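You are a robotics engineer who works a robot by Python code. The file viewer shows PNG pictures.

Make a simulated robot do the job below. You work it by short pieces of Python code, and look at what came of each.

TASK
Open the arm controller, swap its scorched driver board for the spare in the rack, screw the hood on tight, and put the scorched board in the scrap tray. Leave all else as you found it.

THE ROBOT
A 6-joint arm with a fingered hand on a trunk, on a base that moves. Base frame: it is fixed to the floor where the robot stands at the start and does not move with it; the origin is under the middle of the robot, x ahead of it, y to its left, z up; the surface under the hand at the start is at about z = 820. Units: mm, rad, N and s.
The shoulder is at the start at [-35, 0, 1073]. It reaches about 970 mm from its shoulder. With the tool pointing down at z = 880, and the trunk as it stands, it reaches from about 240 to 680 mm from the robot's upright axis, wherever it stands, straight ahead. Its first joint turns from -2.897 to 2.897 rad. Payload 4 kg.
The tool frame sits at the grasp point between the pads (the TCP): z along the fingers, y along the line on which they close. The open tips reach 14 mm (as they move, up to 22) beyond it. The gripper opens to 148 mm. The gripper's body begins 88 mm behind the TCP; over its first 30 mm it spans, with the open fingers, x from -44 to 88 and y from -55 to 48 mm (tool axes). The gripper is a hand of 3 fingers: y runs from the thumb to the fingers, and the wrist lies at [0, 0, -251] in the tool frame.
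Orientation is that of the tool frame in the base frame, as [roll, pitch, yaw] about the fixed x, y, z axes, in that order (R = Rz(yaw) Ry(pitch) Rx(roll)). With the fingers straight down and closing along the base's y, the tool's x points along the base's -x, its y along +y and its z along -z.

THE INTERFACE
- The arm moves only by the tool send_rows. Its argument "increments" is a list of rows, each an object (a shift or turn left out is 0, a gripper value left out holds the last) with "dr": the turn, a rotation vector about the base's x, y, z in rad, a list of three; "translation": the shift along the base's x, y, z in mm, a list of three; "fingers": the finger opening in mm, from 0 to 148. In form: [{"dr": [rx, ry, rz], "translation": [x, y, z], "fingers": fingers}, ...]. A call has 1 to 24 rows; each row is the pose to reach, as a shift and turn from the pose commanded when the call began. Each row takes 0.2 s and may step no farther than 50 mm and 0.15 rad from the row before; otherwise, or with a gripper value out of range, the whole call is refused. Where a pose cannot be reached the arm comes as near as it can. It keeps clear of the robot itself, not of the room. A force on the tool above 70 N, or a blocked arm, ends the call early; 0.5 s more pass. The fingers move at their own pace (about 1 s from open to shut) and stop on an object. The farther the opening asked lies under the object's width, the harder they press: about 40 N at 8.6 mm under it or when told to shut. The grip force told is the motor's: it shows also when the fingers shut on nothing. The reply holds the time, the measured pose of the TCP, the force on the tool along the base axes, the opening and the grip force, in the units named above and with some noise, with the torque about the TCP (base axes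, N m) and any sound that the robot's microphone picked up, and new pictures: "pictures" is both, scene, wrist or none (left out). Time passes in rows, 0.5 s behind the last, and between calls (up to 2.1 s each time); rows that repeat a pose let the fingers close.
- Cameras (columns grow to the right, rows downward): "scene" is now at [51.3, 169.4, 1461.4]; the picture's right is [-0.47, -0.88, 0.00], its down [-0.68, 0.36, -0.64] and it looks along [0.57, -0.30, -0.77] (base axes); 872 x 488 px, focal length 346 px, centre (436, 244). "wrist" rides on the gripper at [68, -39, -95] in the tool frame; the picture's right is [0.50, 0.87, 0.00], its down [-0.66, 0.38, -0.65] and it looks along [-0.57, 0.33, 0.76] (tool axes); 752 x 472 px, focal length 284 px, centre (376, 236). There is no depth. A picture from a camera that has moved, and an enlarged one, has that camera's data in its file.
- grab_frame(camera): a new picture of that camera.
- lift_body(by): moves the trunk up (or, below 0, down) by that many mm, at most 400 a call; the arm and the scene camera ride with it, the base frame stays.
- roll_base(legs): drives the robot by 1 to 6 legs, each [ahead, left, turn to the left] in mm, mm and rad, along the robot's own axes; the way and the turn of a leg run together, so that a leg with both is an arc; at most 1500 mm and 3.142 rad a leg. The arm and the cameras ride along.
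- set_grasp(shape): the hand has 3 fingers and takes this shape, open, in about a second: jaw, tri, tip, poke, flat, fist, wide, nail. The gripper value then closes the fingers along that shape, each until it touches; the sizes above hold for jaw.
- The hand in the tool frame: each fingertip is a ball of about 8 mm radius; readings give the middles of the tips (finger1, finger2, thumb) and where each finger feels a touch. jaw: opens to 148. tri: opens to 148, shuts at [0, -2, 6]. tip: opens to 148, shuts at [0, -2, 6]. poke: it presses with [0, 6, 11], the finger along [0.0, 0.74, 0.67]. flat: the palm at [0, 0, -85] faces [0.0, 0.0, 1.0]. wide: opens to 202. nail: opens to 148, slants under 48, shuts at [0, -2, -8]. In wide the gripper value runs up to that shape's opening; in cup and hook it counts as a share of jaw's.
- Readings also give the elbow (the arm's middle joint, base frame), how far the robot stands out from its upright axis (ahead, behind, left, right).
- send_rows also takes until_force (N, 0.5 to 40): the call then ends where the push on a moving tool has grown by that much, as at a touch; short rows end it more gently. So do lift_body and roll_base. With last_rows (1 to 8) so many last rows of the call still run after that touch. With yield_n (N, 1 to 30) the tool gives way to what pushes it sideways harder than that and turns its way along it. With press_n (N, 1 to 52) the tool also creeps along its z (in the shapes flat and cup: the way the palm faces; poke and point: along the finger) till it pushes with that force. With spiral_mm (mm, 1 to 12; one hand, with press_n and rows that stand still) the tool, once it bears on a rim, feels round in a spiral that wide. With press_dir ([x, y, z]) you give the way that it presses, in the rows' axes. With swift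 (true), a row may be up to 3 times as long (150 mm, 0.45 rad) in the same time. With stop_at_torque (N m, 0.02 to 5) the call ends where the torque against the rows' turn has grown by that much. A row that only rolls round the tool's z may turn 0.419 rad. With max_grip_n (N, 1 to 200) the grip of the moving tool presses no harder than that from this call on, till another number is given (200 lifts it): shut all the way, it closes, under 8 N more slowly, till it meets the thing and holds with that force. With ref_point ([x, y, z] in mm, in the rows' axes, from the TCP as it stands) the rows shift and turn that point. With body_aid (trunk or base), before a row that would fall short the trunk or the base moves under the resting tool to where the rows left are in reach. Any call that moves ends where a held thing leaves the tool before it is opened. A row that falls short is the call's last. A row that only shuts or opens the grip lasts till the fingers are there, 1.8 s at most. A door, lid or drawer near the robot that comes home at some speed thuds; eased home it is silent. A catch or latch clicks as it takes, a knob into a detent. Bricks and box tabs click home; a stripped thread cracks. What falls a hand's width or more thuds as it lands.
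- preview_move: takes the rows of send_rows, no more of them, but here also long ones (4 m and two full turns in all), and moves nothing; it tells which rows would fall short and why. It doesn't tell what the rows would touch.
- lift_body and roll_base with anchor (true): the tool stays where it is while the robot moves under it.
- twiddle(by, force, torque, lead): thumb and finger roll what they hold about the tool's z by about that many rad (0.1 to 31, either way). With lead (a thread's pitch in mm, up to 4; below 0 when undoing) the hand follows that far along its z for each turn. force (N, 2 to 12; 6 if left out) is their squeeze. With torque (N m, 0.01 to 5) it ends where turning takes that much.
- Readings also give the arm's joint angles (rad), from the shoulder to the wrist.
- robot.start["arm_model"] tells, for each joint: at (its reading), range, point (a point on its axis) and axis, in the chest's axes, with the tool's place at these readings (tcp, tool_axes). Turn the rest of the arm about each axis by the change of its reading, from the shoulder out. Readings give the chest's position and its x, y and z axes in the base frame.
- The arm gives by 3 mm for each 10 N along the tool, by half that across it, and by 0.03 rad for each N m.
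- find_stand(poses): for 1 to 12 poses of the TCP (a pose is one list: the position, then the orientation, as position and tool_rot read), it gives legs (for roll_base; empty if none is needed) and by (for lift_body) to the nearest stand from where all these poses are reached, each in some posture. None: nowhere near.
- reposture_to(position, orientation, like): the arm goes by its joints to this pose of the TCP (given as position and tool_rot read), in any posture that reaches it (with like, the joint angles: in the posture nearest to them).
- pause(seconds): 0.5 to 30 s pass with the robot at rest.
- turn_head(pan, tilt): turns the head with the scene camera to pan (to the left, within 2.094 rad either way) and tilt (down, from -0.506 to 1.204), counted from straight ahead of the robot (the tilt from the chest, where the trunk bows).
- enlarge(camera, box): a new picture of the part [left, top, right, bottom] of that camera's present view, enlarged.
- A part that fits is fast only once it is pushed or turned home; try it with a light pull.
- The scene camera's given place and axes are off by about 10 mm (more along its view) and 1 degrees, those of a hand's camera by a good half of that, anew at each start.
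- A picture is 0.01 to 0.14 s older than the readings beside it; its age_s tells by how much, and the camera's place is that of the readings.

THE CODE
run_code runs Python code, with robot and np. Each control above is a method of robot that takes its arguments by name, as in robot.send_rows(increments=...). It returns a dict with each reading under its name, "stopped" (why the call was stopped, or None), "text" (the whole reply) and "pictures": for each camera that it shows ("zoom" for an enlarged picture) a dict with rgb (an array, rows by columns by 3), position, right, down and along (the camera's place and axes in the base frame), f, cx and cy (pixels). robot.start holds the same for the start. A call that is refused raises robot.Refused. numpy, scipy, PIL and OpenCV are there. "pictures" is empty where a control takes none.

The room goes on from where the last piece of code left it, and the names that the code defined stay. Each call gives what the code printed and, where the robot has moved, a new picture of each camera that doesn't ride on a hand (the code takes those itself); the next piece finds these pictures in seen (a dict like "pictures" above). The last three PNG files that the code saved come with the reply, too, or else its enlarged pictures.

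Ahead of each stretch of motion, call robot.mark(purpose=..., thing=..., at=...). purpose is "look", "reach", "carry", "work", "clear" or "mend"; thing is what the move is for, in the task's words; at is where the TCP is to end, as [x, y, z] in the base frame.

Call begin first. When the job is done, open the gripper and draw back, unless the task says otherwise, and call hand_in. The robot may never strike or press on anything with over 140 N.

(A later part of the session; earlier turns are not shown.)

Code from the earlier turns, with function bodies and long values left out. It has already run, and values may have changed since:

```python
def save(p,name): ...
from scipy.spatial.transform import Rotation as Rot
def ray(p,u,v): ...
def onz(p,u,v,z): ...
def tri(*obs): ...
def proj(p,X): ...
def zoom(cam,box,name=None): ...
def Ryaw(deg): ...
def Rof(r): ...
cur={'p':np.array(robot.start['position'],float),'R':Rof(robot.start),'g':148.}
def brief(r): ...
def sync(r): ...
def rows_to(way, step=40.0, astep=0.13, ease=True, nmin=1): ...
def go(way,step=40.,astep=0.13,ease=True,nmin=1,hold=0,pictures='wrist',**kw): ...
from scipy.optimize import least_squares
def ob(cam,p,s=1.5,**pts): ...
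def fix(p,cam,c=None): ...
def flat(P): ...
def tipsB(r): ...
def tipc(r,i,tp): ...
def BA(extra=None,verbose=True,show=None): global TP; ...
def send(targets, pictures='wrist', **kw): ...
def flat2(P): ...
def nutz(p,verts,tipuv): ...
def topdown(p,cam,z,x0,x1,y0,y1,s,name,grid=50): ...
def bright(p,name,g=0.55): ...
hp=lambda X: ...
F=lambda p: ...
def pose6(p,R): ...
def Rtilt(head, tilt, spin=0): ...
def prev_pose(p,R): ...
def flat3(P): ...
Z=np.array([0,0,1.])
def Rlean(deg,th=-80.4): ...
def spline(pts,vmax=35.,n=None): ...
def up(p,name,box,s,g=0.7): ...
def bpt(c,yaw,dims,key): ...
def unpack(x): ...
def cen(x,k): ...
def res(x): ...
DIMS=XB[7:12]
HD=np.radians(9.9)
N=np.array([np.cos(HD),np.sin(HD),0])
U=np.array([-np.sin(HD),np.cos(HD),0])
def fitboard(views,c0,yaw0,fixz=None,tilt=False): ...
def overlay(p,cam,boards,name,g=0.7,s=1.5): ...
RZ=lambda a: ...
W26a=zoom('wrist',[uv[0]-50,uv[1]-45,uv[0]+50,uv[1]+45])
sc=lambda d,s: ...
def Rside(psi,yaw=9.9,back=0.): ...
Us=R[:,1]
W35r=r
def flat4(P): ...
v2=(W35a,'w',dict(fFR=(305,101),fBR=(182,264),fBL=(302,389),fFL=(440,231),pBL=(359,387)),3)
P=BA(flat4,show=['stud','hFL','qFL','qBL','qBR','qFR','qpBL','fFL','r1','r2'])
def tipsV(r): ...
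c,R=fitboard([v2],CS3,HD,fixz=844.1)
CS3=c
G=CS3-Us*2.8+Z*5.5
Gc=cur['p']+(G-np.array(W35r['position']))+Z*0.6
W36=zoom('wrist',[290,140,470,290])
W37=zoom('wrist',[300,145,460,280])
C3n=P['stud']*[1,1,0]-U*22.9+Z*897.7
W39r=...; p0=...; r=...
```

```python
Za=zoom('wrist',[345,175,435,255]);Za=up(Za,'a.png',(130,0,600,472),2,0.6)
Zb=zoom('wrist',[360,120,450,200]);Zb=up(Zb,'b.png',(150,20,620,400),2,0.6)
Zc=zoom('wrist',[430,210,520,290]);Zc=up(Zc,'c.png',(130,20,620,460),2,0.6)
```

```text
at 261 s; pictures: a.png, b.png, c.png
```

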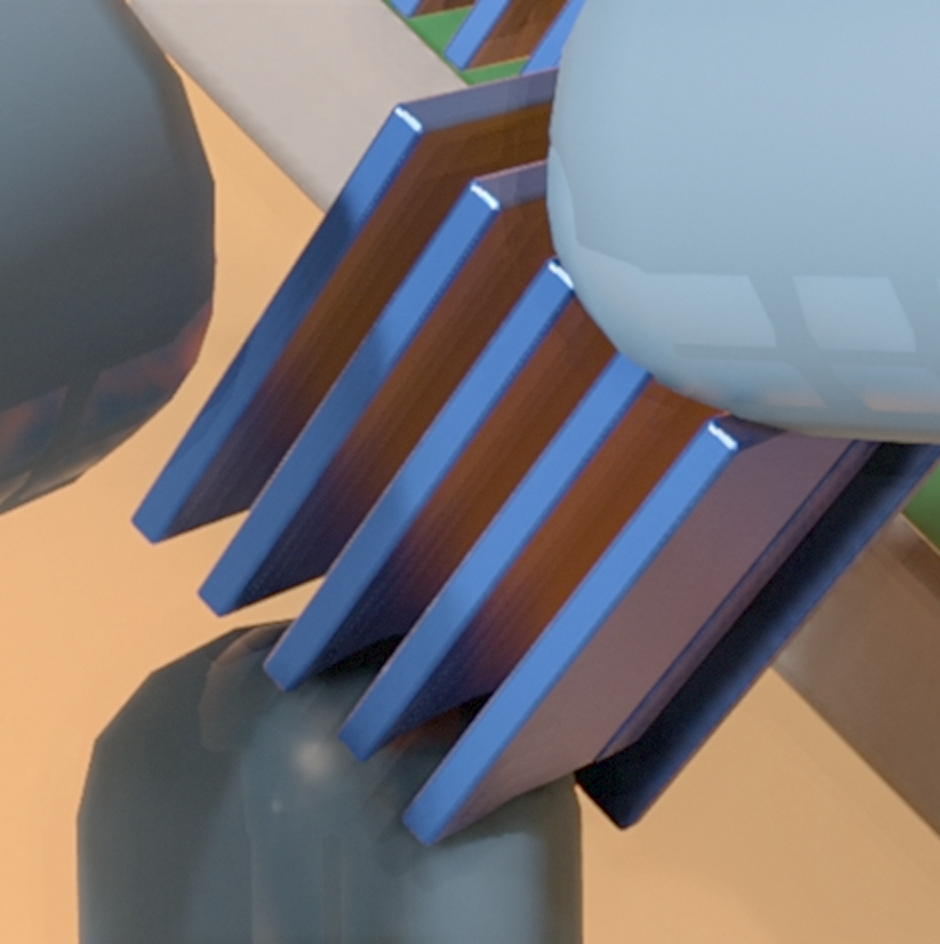

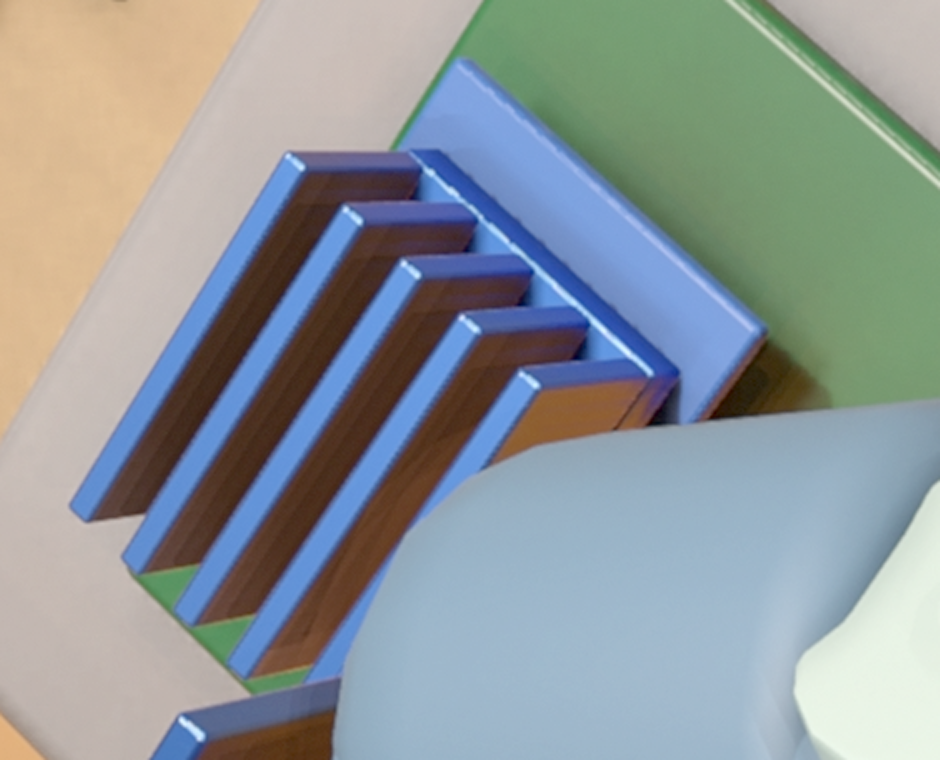

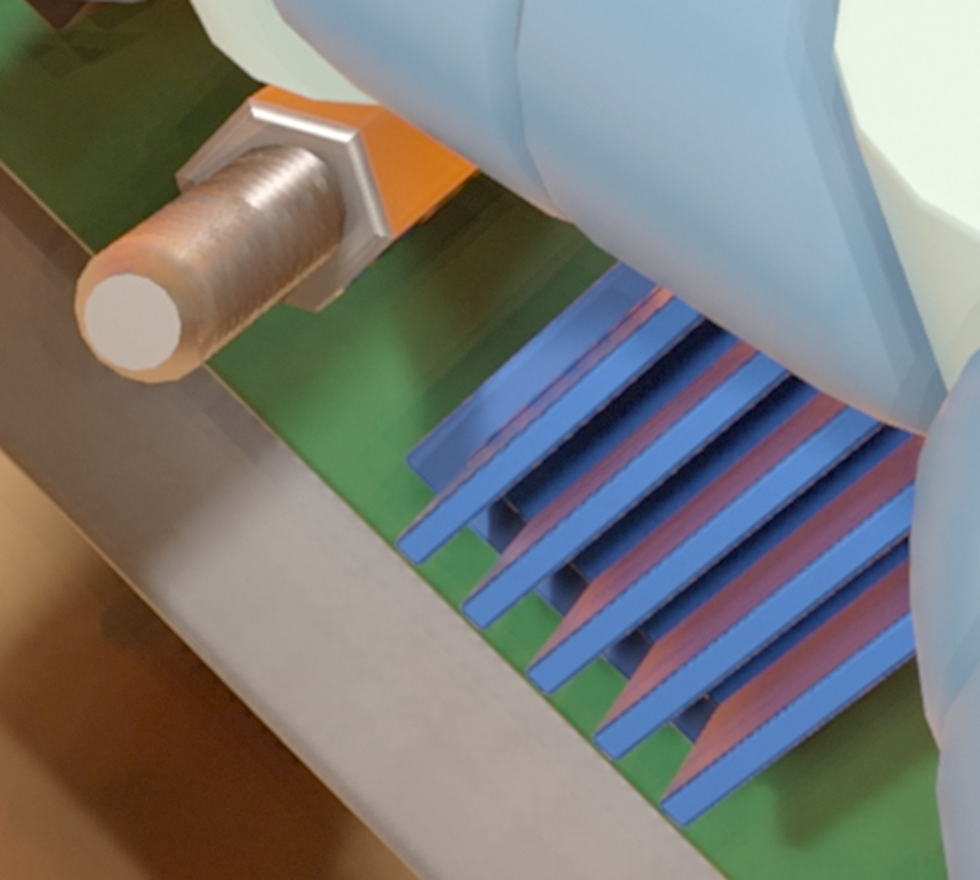

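```python
def ldist(q,A,B,uv):
    a=proj(q,A);b=proj(q,B);d=(b-a)/np.linalg.norm(b-a);e=np.array(uv)-a
    return d[0]*e[1]-d[1]*e[0]
def fitheld(p,pts,lines,c0,yaw0,sg=3,prior=None):
    q=fix(p,'w');B=lambda k:bpt(np.zeros(3),0,DIMS,k)
    def mk(x): return x[:3],Rot.from_euler('z',x[3]).as_matrix()@Rot.from_rotvec([x[4],x[5],0]).as_matrix()
    def res(x):
        c,R=mk(x);r=[]
        for k,uv in pts.items(): r+=list((proj(q,c+R@B(k))-uv)/sg)
        for k,d,uv in lines: r.append(ldist(q,c+R@B(k),c+R@(B(k)+np.array(d)*10.),uv)/sg)
        if prior: r+=prior(c,R)
        return r
    f=least_squares(res,np.r_[c0,yaw0,0,0]);sd=np.sqrt(np.diag(np.linalg.inv(f.jac.T@f.jac)))
    c,R=mk(f.x)
    print('held',f.x[:3].round(2),'yaw,roll,pitch',np.degrees(f.x[3:]).round(2),'sd',sd[:3].round(2),np.degrees(sd[3:]).round(2),'cost',round(f.cost,1),'plug tip',(c+R@[0,0,-21.7]).round(2))
    return c,R
def fitrow(views,zprior=(897.7,3)):
    def res(x):
        c=x[:3];yaw=x[3];u=np.array([-np.sin(yaw),np.cos(yaw),0]);r=[]
        for p,k,pts,sg in views:
            q=fix(p,'w')
            for key,uv in pts.items():
                X=c+u*22.9+Z*23.4 if key=='stud' else bpt(c+u*{1:77.65,2:45.8,3:0,4:-31.85}[k],yaw,DIMS,key)
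                r+=list((proj(q,X)-uv)/sg)
        return r+[(x[2]-zprior[0])/zprior[1]]
    f=least_squares(res,np.r_[C3n,HD]);sd=np.sqrt(np.diag(np.linalg.inv(f.jac.T@f.jac)))
    print('row',f.x[:3].round(2),np.degrees(f.x[3]).round(2),'sd',sd.round(3),'cost',round(f.cost,1))
    return f.x[:3],f.x[3]
ch,Rh=fitheld(Za,dict(fFR=(397,103),fBR=(131,522),fBL=(429,847),fFL=(741,445),pBL=(624,829)),[('fFR',(0,0,-1),(557,68)),('pBL',(-1,0,0),(936,460))],[587,143,942],HD)
cr,yr=fitrow([(Zb,4,dict(fFR=(286,152),fBR=(68,506),fFL=(543,386),pFR=(461,57),pFL=(766,331)),3),(Zc,2,dict(fBR=(396,544),fBL=(686,827),pBR=(406,460),stud=(132,321)),3)])
print('held centre in tool',Rof(W39r).T@(ch-np.array(W39r['position'])),'tips rel. board',((tipsV(W39r)-ch)@Rh).round(1))
q=fix(W26a,'w')
for z in (880,881):
    A=np.array([onz(q,u,v,z) for u,v in [(342,180),(476,260),(428,321),(299,243)]]);print(A.mean(0).round(1),np.linalg.norm(A-np.roll(A,1,0),axis=1).round(1))
```

```text
held [588.6  143.84 943.87] yaw,roll,pitch [10.64  1.18  1.37] sd [0.23 0.09 0.36] [0.23 0.35 0.33] cost 1.0 plug tip [588.01 144.18 922.18]
row [587.51 144.98 898.01] 10.08 sd [0.092 0.051 0.186 0.001] cost 2.6
held centre in tool [-1.30447285  1.54597464  2.00210976] tips rel. board [[-20.7   2.7  -6. ]
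 [ 19.6   3.2  -6.8]
 [ -1.7 -17.4  10.9]]
[589.6 144.  880. ] [ 8.4 18.2  8.8 18.1]
[589.2 144.2 881. ] [ 8.3 18.1  8.7 18. ]
at 261 s; pictures: none, as the robot has not moved
```

```python
def aim(r,ch,Rh,ct,Rt):
    # commanded pose that takes the held thing from (ch,Rh) to (ct,Rt)
    dR=Rt@Rh.T;pm=np.array(r['position'])
    pn=ct+dR@(pm-ch)
    return cur['p']+(pn-pm),dR@cur['R']
pc,Rc=aim(W39r,ch,Rh,cr+Z*8.5,RZ(yr))
p0=cur['p'].copy();Rp=cur['R'].copy()
mid=Rot.from_rotvec(0.6*Rot.from_matrix(Rc@Rp.T).as_rotvec()).as_matrix()@Rp
r=send([(p0+(pc-p0)*[.6,.6,.12],mid,0)]+[(pc+Z*h,Rc,0) for h in (24,16,9,4,1.2,0)],until_force=3,max_grip_n=7)
W40r=r;W40=r['pictures']['wrist']
Za=zoom('wrist',[345,175,435,255]);Za=up(Za,'a.png',(130,0,600,472),2,0.6)
Zb=zoom('wrist',[310,105,420,205]);Zb=up(Zb,'b.png',(120,20,640,472),2,0.6)
Zc=zoom('wrist',[390,215,520,325]);Zc=up(Zc,'c.png',(100,0,650,472),2,0.6)
```

```text
{'t': 265.6, 'position': [585.9, 143.7, 909.2], 'tool_rot': [-2.43, 0.024, -2.974], 'force': [0.3, -0.3, 0.0], 'wrist_torque': [-0.04, -0.01, 0.01], 'finger_gap': 28.1, 'finger_force': 7.1, 'fingertips': [[16.4, 5.8, 3.4], [-17.6, 7.6, 3.9], [-0.1, -15.4, 3.8]], 'stopped': None}
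at 267 s; pictures: scene, a.png, b.png, c.png
```

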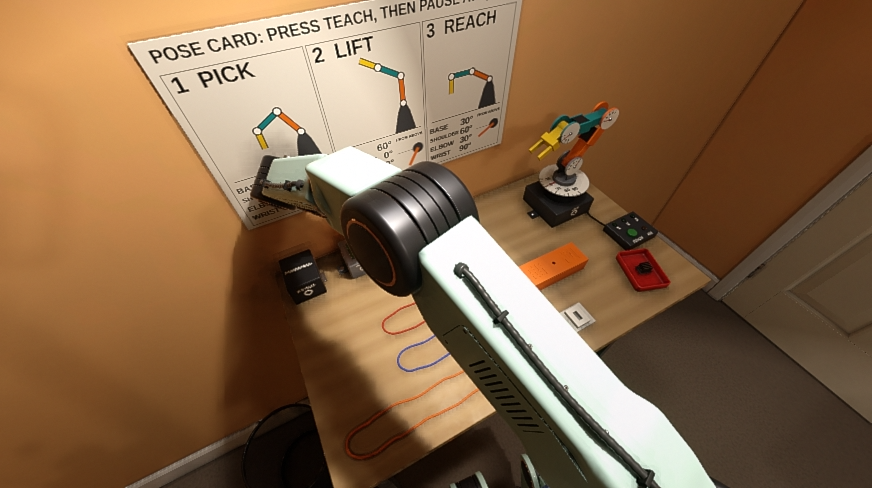

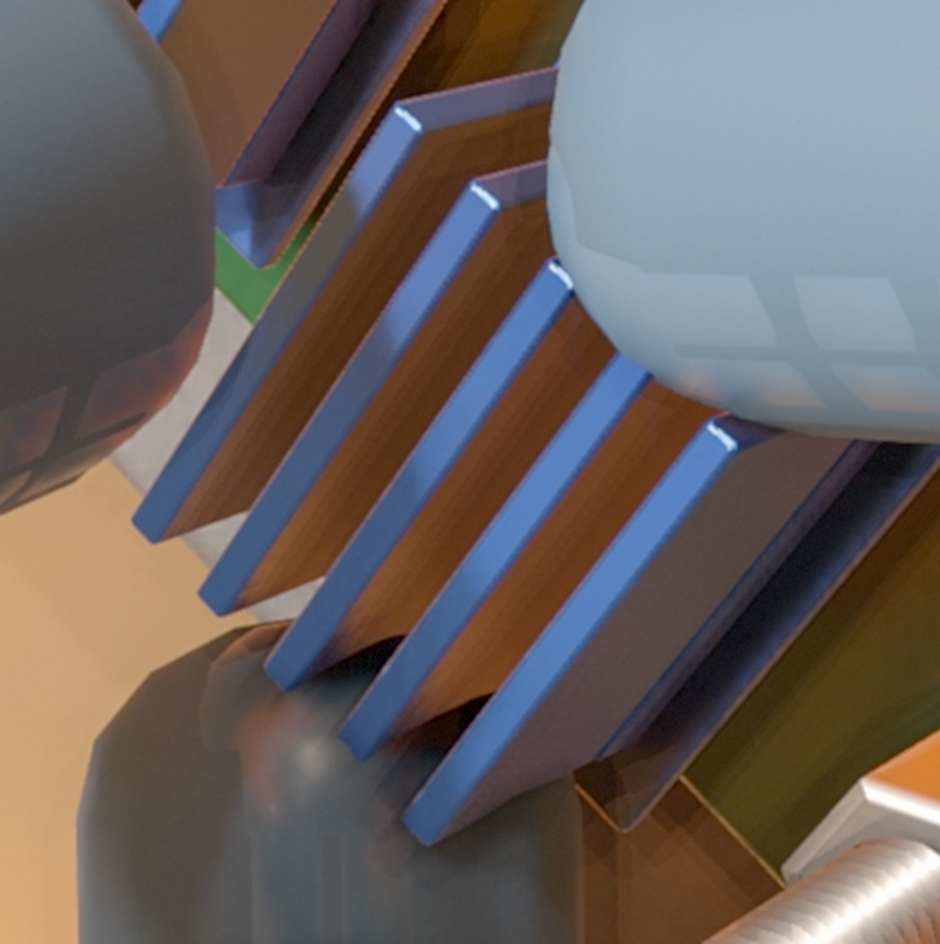

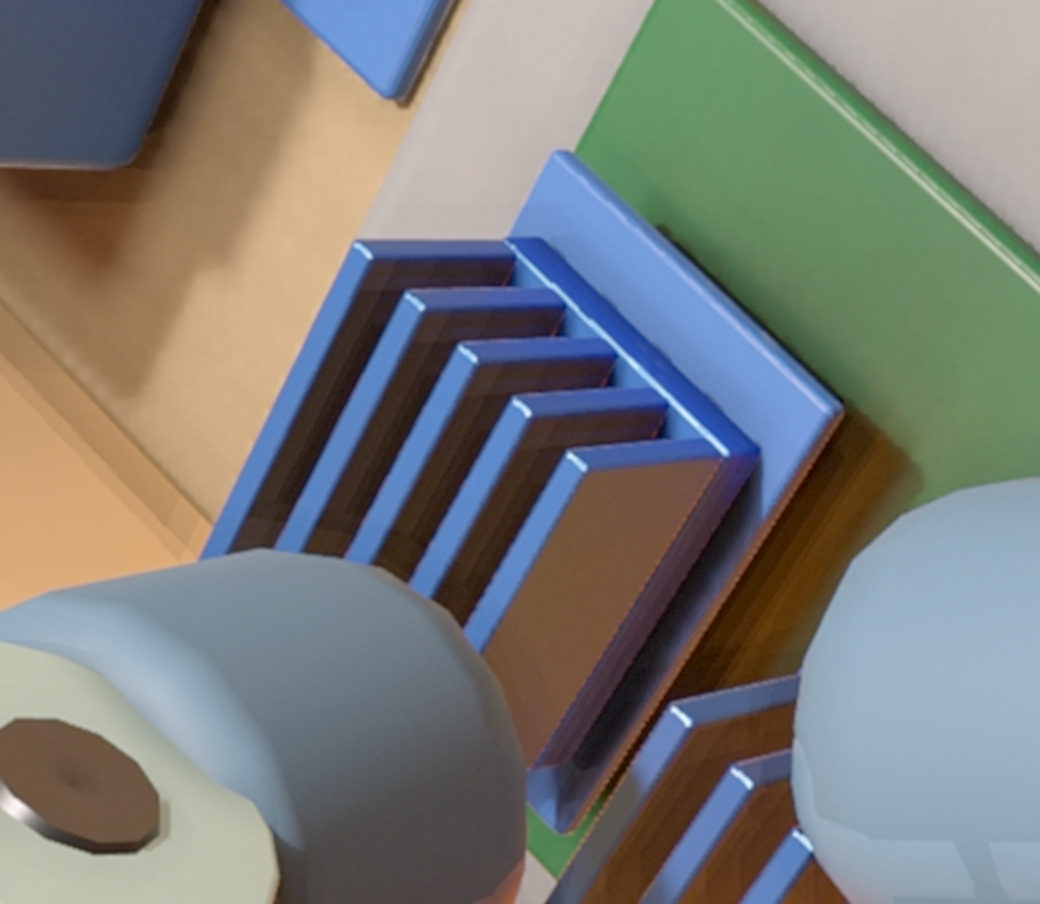

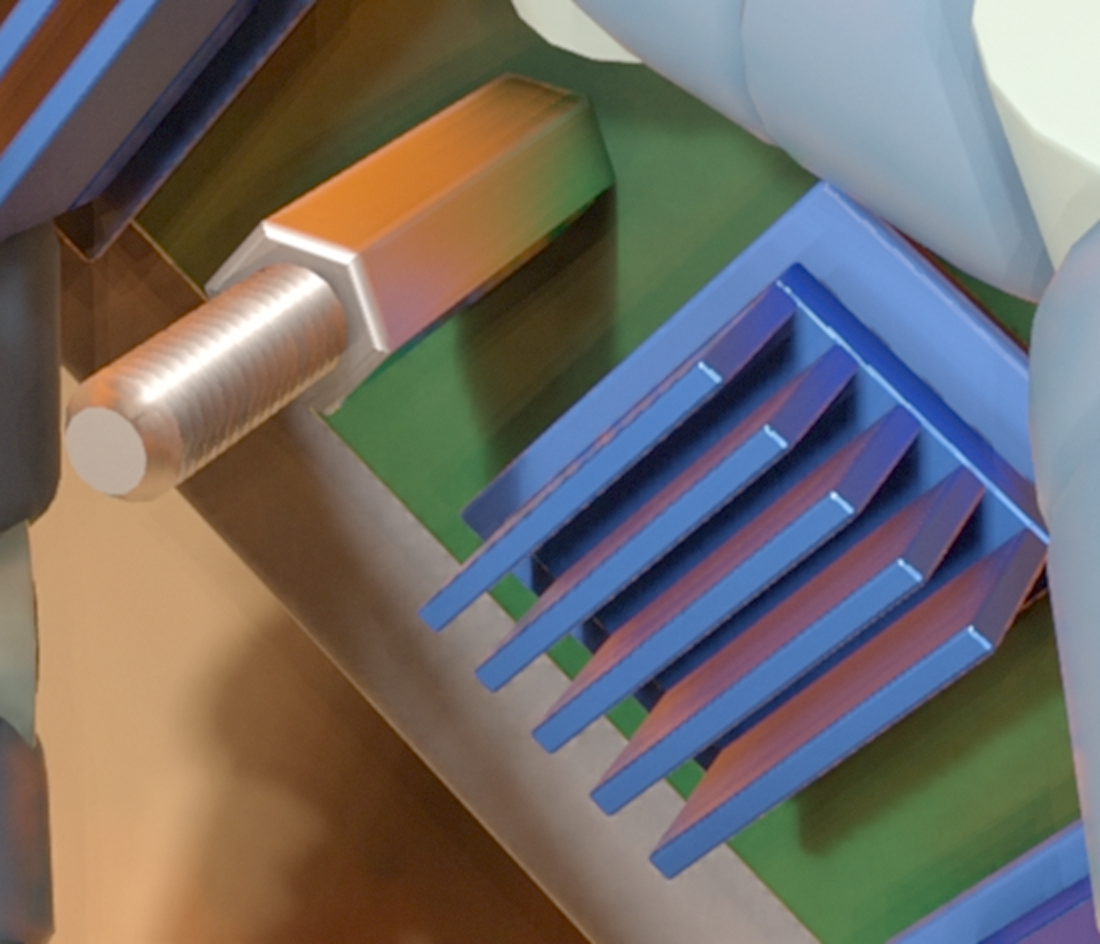

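```python
HELD=dict(fFR=(397,103),fBR=(131,522),fBL=(429,847),fFL=(741,445),pBL=(624,829));HL=[('fFR',(0,0,-1),(557,68)),('pBL',(-1,0,0),(936,460))]
cr,yr=fitrow([(Zb,4,dict(fFR=(356,240),fFL=(590,469),pFR=(561,150),pFL=(842,409),pBL=(563,833)),3),(Zc,2,dict(fBR=(417,612),fBL=(670,880),fFR=(699,361),fFL=(994,648),pBR=(461,514),pFR=(824,181),stud=(106,450)),3)])
ch,Rh=fitheld(Za,HELD,HL,[587,143,906],HD)
print('plug tip rel. socket',((ch+Rh@[0,0,-21.7]-cr)@RZ(yr)).round(2),((ch-cr)@RZ(yr)).round(2))
print(cur['p'])
```

```text
row [586.91 144.79 897.92] 10.02 sd [0.082 0.043 0.133 0.001] cost 5.4
held [587.66 144.6  906.5 ] yaw,roll,pitch [10.32 -0.12  0.05] sd [0.24 0.1  0.36] [0.23 0.35 0.33] cost 1.0 plug tip [587.65 144.56 884.8 ]
plug tip rel. socket [  0.69  -0.36 -13.12] [ 0.71 -0.31  8.58]
[587.48872394 144.08978562 910.60661506]
at 267 s; pictures: none, as the robot has not moved
```

```python
robot.mark(purpose='work',thing='spare driver board (plug in)',at=[586,144,901])
p0=cur['p'].copy();d=-N*0.55+U*0.25
T=[(p0+d*min(1,(i+1)/3)-Z*0.7*(i+1),None,0) for i in range(15)]
r=send(T,until_force=2.5,max_grip_n=7);print(r['text'])
W41r=r
def three():
    Za=zoom('wrist',[345,175,435,255]);Za=up(Za,'a.png',(130,0,600,472),2,0.6)
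    Zb=zoom('wrist',[300,100,410,200]);Zb=up(Zb,'b.png',(120,20,640,472),2,0.6)
    Zc=zoom('wrist',[380,215,510,325]);Zc=up(Zc,'c.png',(100,0,650,472),2,0.6)
    return Za,Zb,Zc
Za,Zb,Zc=three()
```

```text
{'t': 269.1, 'position': [585.3, 146.0, 904.4], 'tool_rot': [-2.43, 0.024, -2.974], 'force': [0.3, -0.4, 0.8], 'wrist_torque': [-0.03, -0.02, -0.04], 'finger_gap': 29.0, 'finger_force': 7.0, 'fingertips': [[16.3, 4.6, 3.7], [-18.0, 7.2, 4.5], [-0.1, -15.4, 3.8]], 'stopped': "stopped in row 10: the force on the tool changed by as much as was asked; the commanded pose now lies on the row's line, as far along as the tool got"}
t: 269.1
position: [585.3, 146.0, 904.4]
tool_rot: [-2.43, 0.024, -2.974]
force: [0.3, -0.4, 0.8]
wrist_torque: [-0.03, -0.02, -0.04]
finger_gap: 29.0
finger_force: 7.0
shape: tip
fingertips: [[16.3, 4.6, 3.7], [-18.0, 7.2, 4.5], [-0.1, -15.4, 3.8]]
touch: [[9.7, 6.1, 3.1], [-11.7, 6.7, 3.1], -]
joint angles: [-0.492, 0.895, 0.0, 1.026, -0.77, 1.395, -0.969]
elbow: [275.2, 149.9, 1227.5]
joints allow a turn about the tool's z of: [3.84, -1.92]
trunk travel left (down, up): [-225.0, 92.0]
robot x, y, heading: [-1.9, -1.2, -0.005]
stands out: [638.0, 302.0, 376.0, 260.0]
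chest position: [-63.9, -0.7, 1077.9]
chest axes: [[0.9857, -0.0048, -0.1685], [0.0049, 1.0, 0.0], [0.1685, -0.0008, 0.9857]]
head pan, tilt: [-0.302, 0.874]
stopped in row 10: the force on the tool changed by as much as was asked; the commanded pose now lies on the row's line, as far along as the tool got
at 270 s; pictures: scene, a.png, b.png, c.png
```

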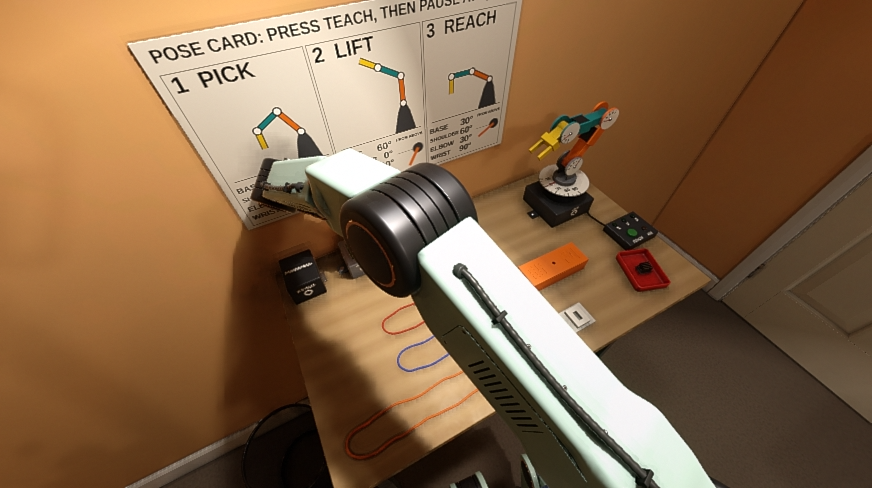

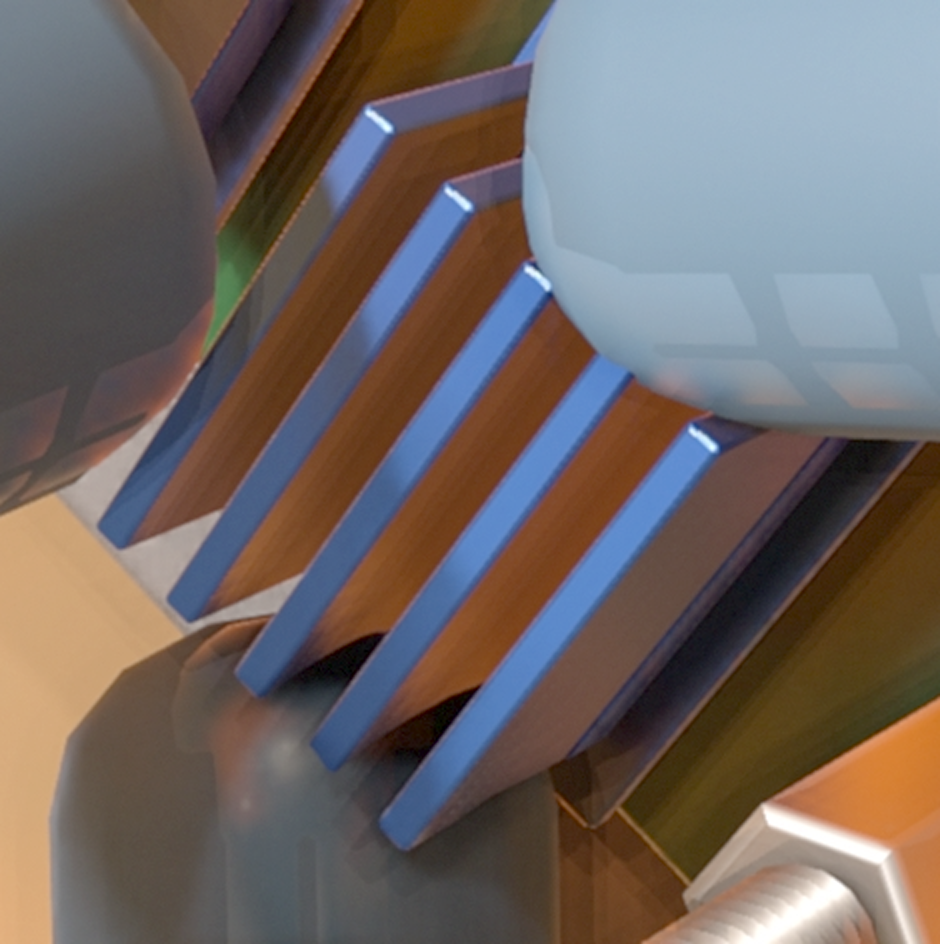

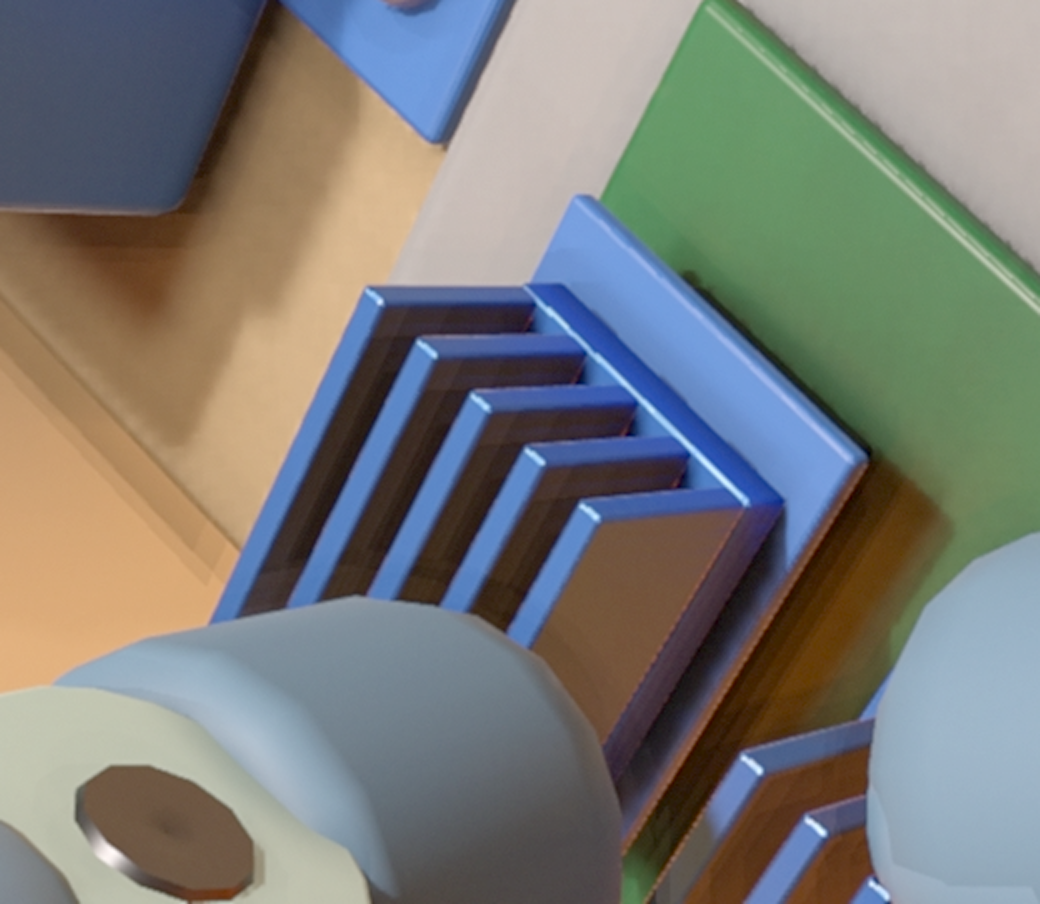

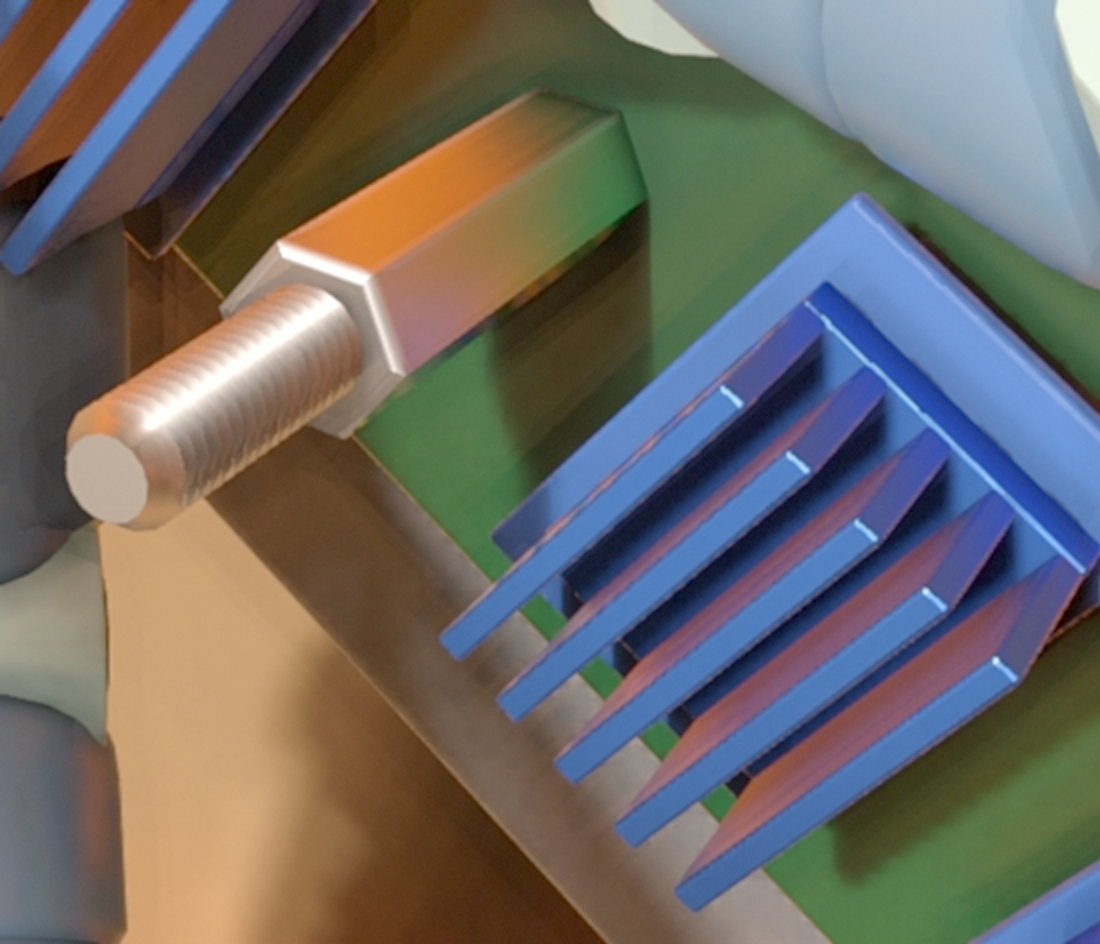

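```python
cr,yr=fitrow([(Zb,4,dict(fFR=(366,286),fFL=(603,519),pFR=(581,193),pFL=(867,459)),3),(Zc,2,dict(fBR=(438,638),fBL=(696,913),fFR=(721,385),fFL=(1021,680),pBR=(492,536),pFR=(860,192),stud=(107,479)),3)])
ch,Rh=fitheld(Za,dict(fFR=(366,105),fBR=(96,528),fBL=(405,854),fFL=(722,449),pBL=(593,827)),[('fFR',(0,0,-1),(532,62)),('pBL',(-1,0,0),(920,446))],[587,143,903],HD)
print('plug tip rel. socket',((ch+Rh@[0,0,-21.7]-cr)@RZ(yr)).round(2),((ch-cr)@RZ(yr)).round(2))
```

```text
row [587.5  144.16 897.06] 9.91 sd [0.083 0.044 0.129 0.001] cost 8.3
held [587.12 144.98 903.12] yaw,roll,pitch [ 9.94 -1.92 -0.43] sd [0.24 0.09 0.35] [0.23 0.34 0.33] cost 1.8 plug tip [587.4  144.29 881.43]
plug tip rel. socket [ -0.07   0.15 -15.63] [-0.24  0.88  6.06]
at 270 s; pictures: none, as the robot has not moved
```

```python
p0=cur['p'].copy()
T=[(p0-Z*0.6*(i+1),None,0) for i in range(13)]
r=send(T,until_force=5,max_grip_n=9);print(r['text'])
W42r=r;Za,Zb,Zc=three()
```

```text
{'t': 274.6, 'position': [585.6, 145.9, 902.7], 'tool_rot': [-2.43, 0.024, -2.974], 'force': [1.0, 0.3, 2.7], 'wrist_torque': [0.08, 0.0, -0.01], 'finger_gap': 27.6, 'finger_force': 8.4, 'fingertips': [[15.4, 2.9, 2.8], [-18.6, 4.6, 4.2], [0.4, -14.3, 1.8]], 'stopped': "stopped in row 10: the force on the tool changed by as much as was asked; the commanded pose now lies on the row's line, as far along as the tool got"}
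t: 274.6
position: [585.6, 145.9, 902.7]
tool_rot: [-2.43, 0.024, -2.974]
force: [1.0, 0.3, 2.7]
wrist_torque: [0.08, 0.0, -0.01]
finger_gap: 27.6
finger_force: 8.4
shape: tip
fingertips: [[15.4, 2.9, 2.8], [-18.6, 4.6, 4.2], [0.4, -14.3, 1.8]]
touch: [[10.4, 3.5, 2.5], [-12.1, 4.9, 3.0], -]
joint angles: [-0.492, 0.897, 0.0, 1.028, -0.77, 1.391, -0.965]
elbow: [276.1, 148.3, 1227.6]
joints allow a turn about the tool's z of: [3.84, -1.92]
trunk travel left (down, up): [-225.0, 92.0]
robot x, y, heading: [-1.9, -1.2, -0.005]
stands out: [638.0, 302.0, 376.0, 260.0]
chest position: [-64.0, -0.7, 1077.9]
chest axes: [[0.9857, -0.0049, -0.1684], [0.0049, 1.0, 0.0], [0.1684, -0.0008, 0.9857]]
head pan, tilt: [-0.302, 0.874]
stopped in row 10: the force on the tool changed by as much as was asked; the commanded pose now lies on the row's line, as far along as the tool got
at 276 s; pictures: scene, a.png, b.png, c.png
```

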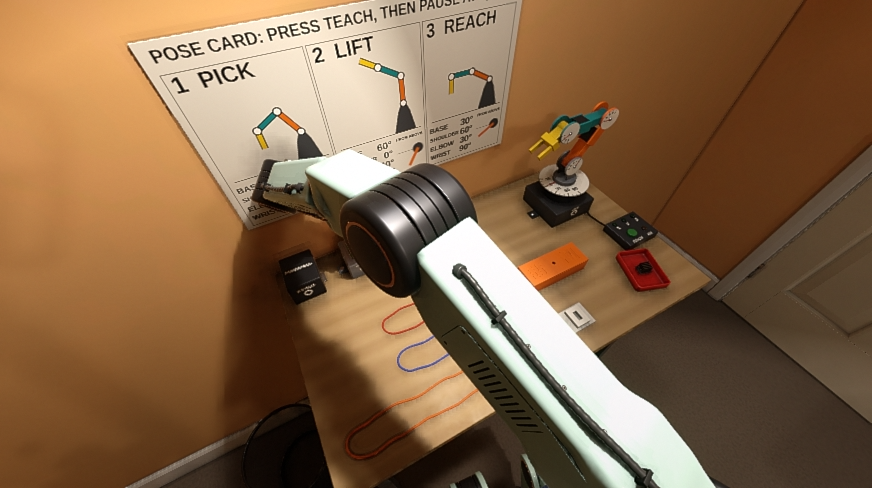

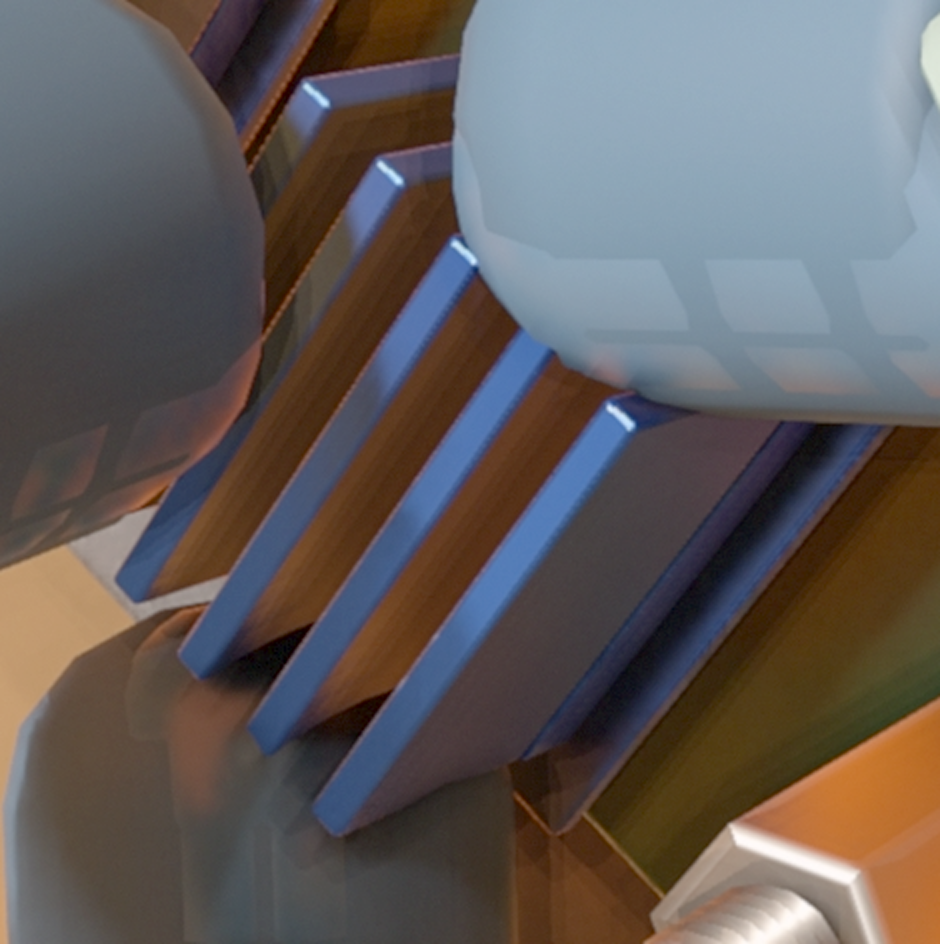

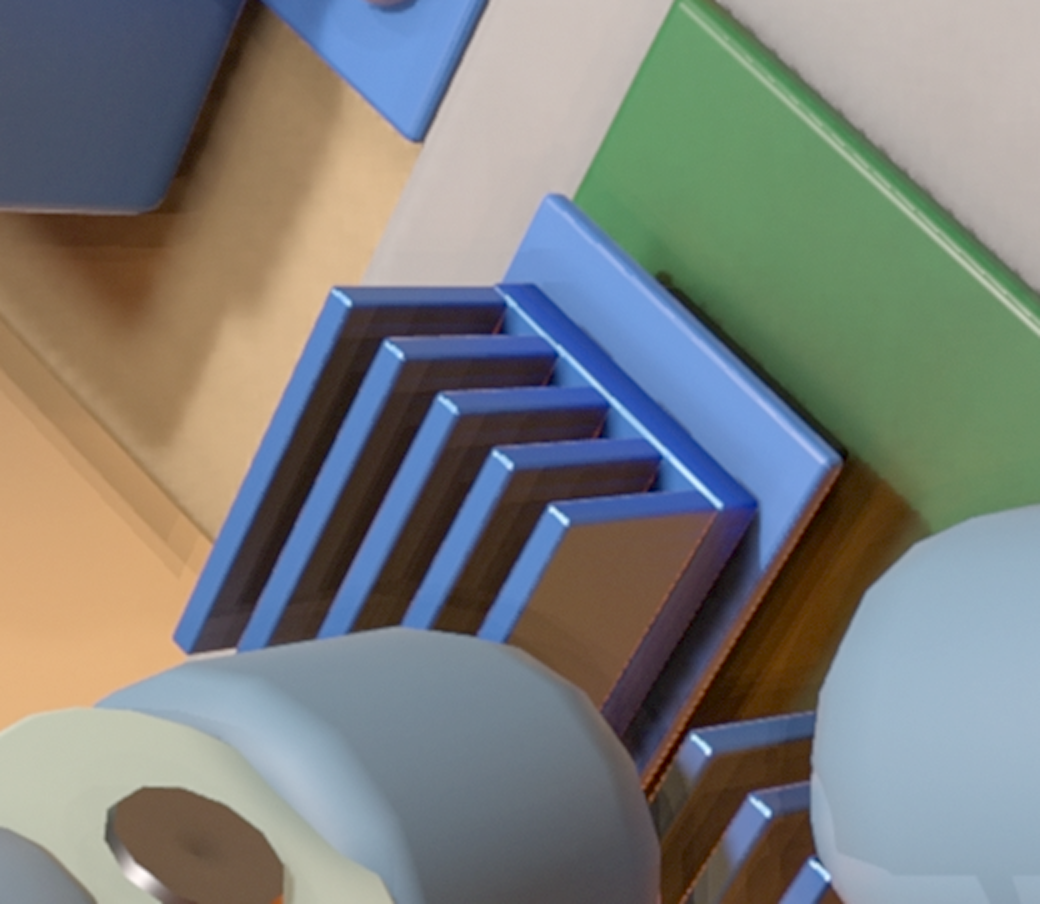

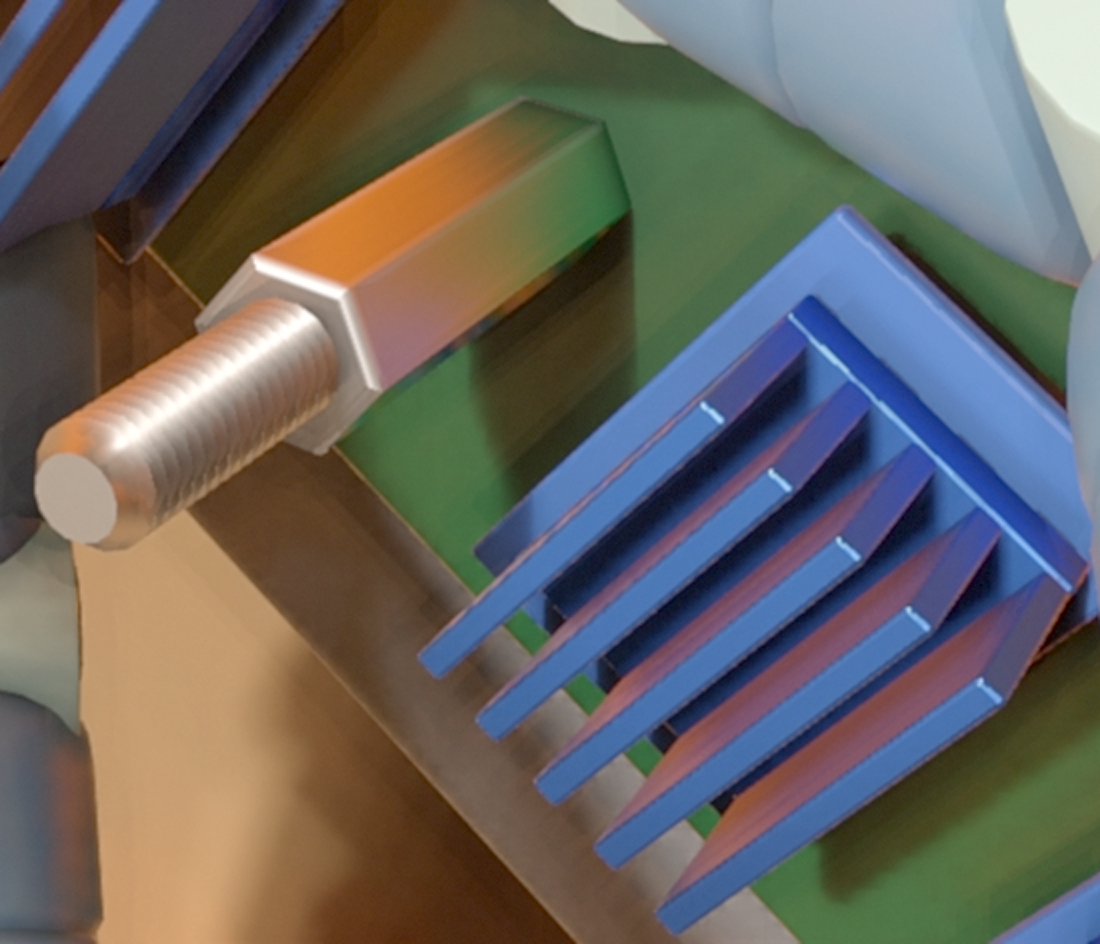

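```python
cr,yr=fitrow([(Zb,4,dict(fFR=(334,286),fBR=(172,638),fFL=(573,522),pFR=(553,193),pFL=(843,460)),3),(Zc,2,dict(fBR=(416,657),fBL=(677,936),fFR=(700,400),fFL=(1005,701),pBR=(473,549),pFR=(845,204),stud=(76,497)),3)])
ch,Rh=fitheld(Za,dict(fFR=(301,79),fBL=(340,840),fFL=(639,426),pBL=(557,834)),[('fFR',(0,0,-1),(458,55)),('pBL',(-1,0,0),(888,433)),('fFR',(1,0,0),(250,175))],[587,143,903],HD)
print('plug tip rel. socket',((ch+Rh@[0,0,-21.7]-cr)@RZ(yr)).round(2),((ch-cr)@RZ(yr)).round(2))
print((((tipsV(W42r)-ch)@Rh)).round(1))
```

```text
row [587.75 143.94 898.07] 10.14 sd [0.079 0.042 0.116 0.001] cost 9.8
held [587.82 143.12 903.74] yaw,roll,pitch [10.95  2.37  0.41] sd [0.24 0.1  0.35] [0.27 0.39 0.34] cost 4.1 plug tip [587.5  143.97 882.05]
plug tip rel. socket [ -0.24   0.07 -16.02] [-0.08 -0.82  5.66]
[[-20.2   3.3  -7.2]
 [ 20.5   2.8  -8.2]
 [ -2.8 -11.9   8.7]]
at 276 s; pictures: none, as the robot has not moved
```

```python
q=fix(W26a,'w');st=onz(q,594,237,921.1);A=np.array([onz(q,u,v,880.4) for u,v in [(342,180),(476,260),(428,321),(299,243)]]).mean(0);print('slot rel. stud',((A-st)@RZ(HD)).round(2))
p0=cur['p'].copy()
r=send([(p0+Z*0.8-U*0.3,None,0),(p0+Z*1.4-U*0.7,None,33),(p0+Z*2-U*1.0,None,39),(p0+Z*2-U*1.0,None,39)],max_grip_n=5);print(r['text'])
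W43r=r;Za,Zb,Zc=three()
```

```text
slot rel. stud [  0.21 -23.19 -40.7 ]
{'t': 279.0, 'position': [585.5, 143.0, 904.8], 'tool_rot': [-2.43, 0.024, -2.974], 'force': [0.3, -0.4, 0.2], 'wrist_torque': [-0.01, -0.03, 0.01], 'finger_gap': 39.1, 'finger_force': 0.0, 'fingertips': [[24.1, 14.2, 6.5], [-24.3, 13.9, 6.3], [-0.7, -26.6, 6.4]], 'stopped': None}
t: 279.0
position: [585.5, 143.0, 904.8]
tool_rot: [-2.43, 0.024, -2.974]
force: [0.3, -0.4, 0.2]
wrist_torque: [-0.01, -0.03, 0.01]
finger_gap: 39.1
finger_force: 0.0
shape: tip
fingertips: [[24.1, 14.2, 6.5], [-24.3, 13.9, 6.3], [-0.7, -26.6, 6.4]]
joint angles: [-0.49, 0.894, 0.0, 1.031, -0.771, 1.391, -0.967]
elbow: [272.3, 147.8, 1224.5]
joints allow a turn about the tool's z of: [3.84, -1.92]
trunk travel left (down, up): [-225.0, 92.0]
robot x, y, heading: [-1.9, -1.2, -0.005]
stands out: [640.0, 302.0, 375.0, 260.0]
chest position: [-63.8, -0.8, 1077.9]
chest axes: [[0.9857, -0.0048, -0.1686], [0.0049, 1.0, 0.0], [0.1686, -0.0008, 0.9857]]
head pan, tilt: [-0.302, 0.874]
at 279 s; pictures: scene, a.png, b.png, c.png
```

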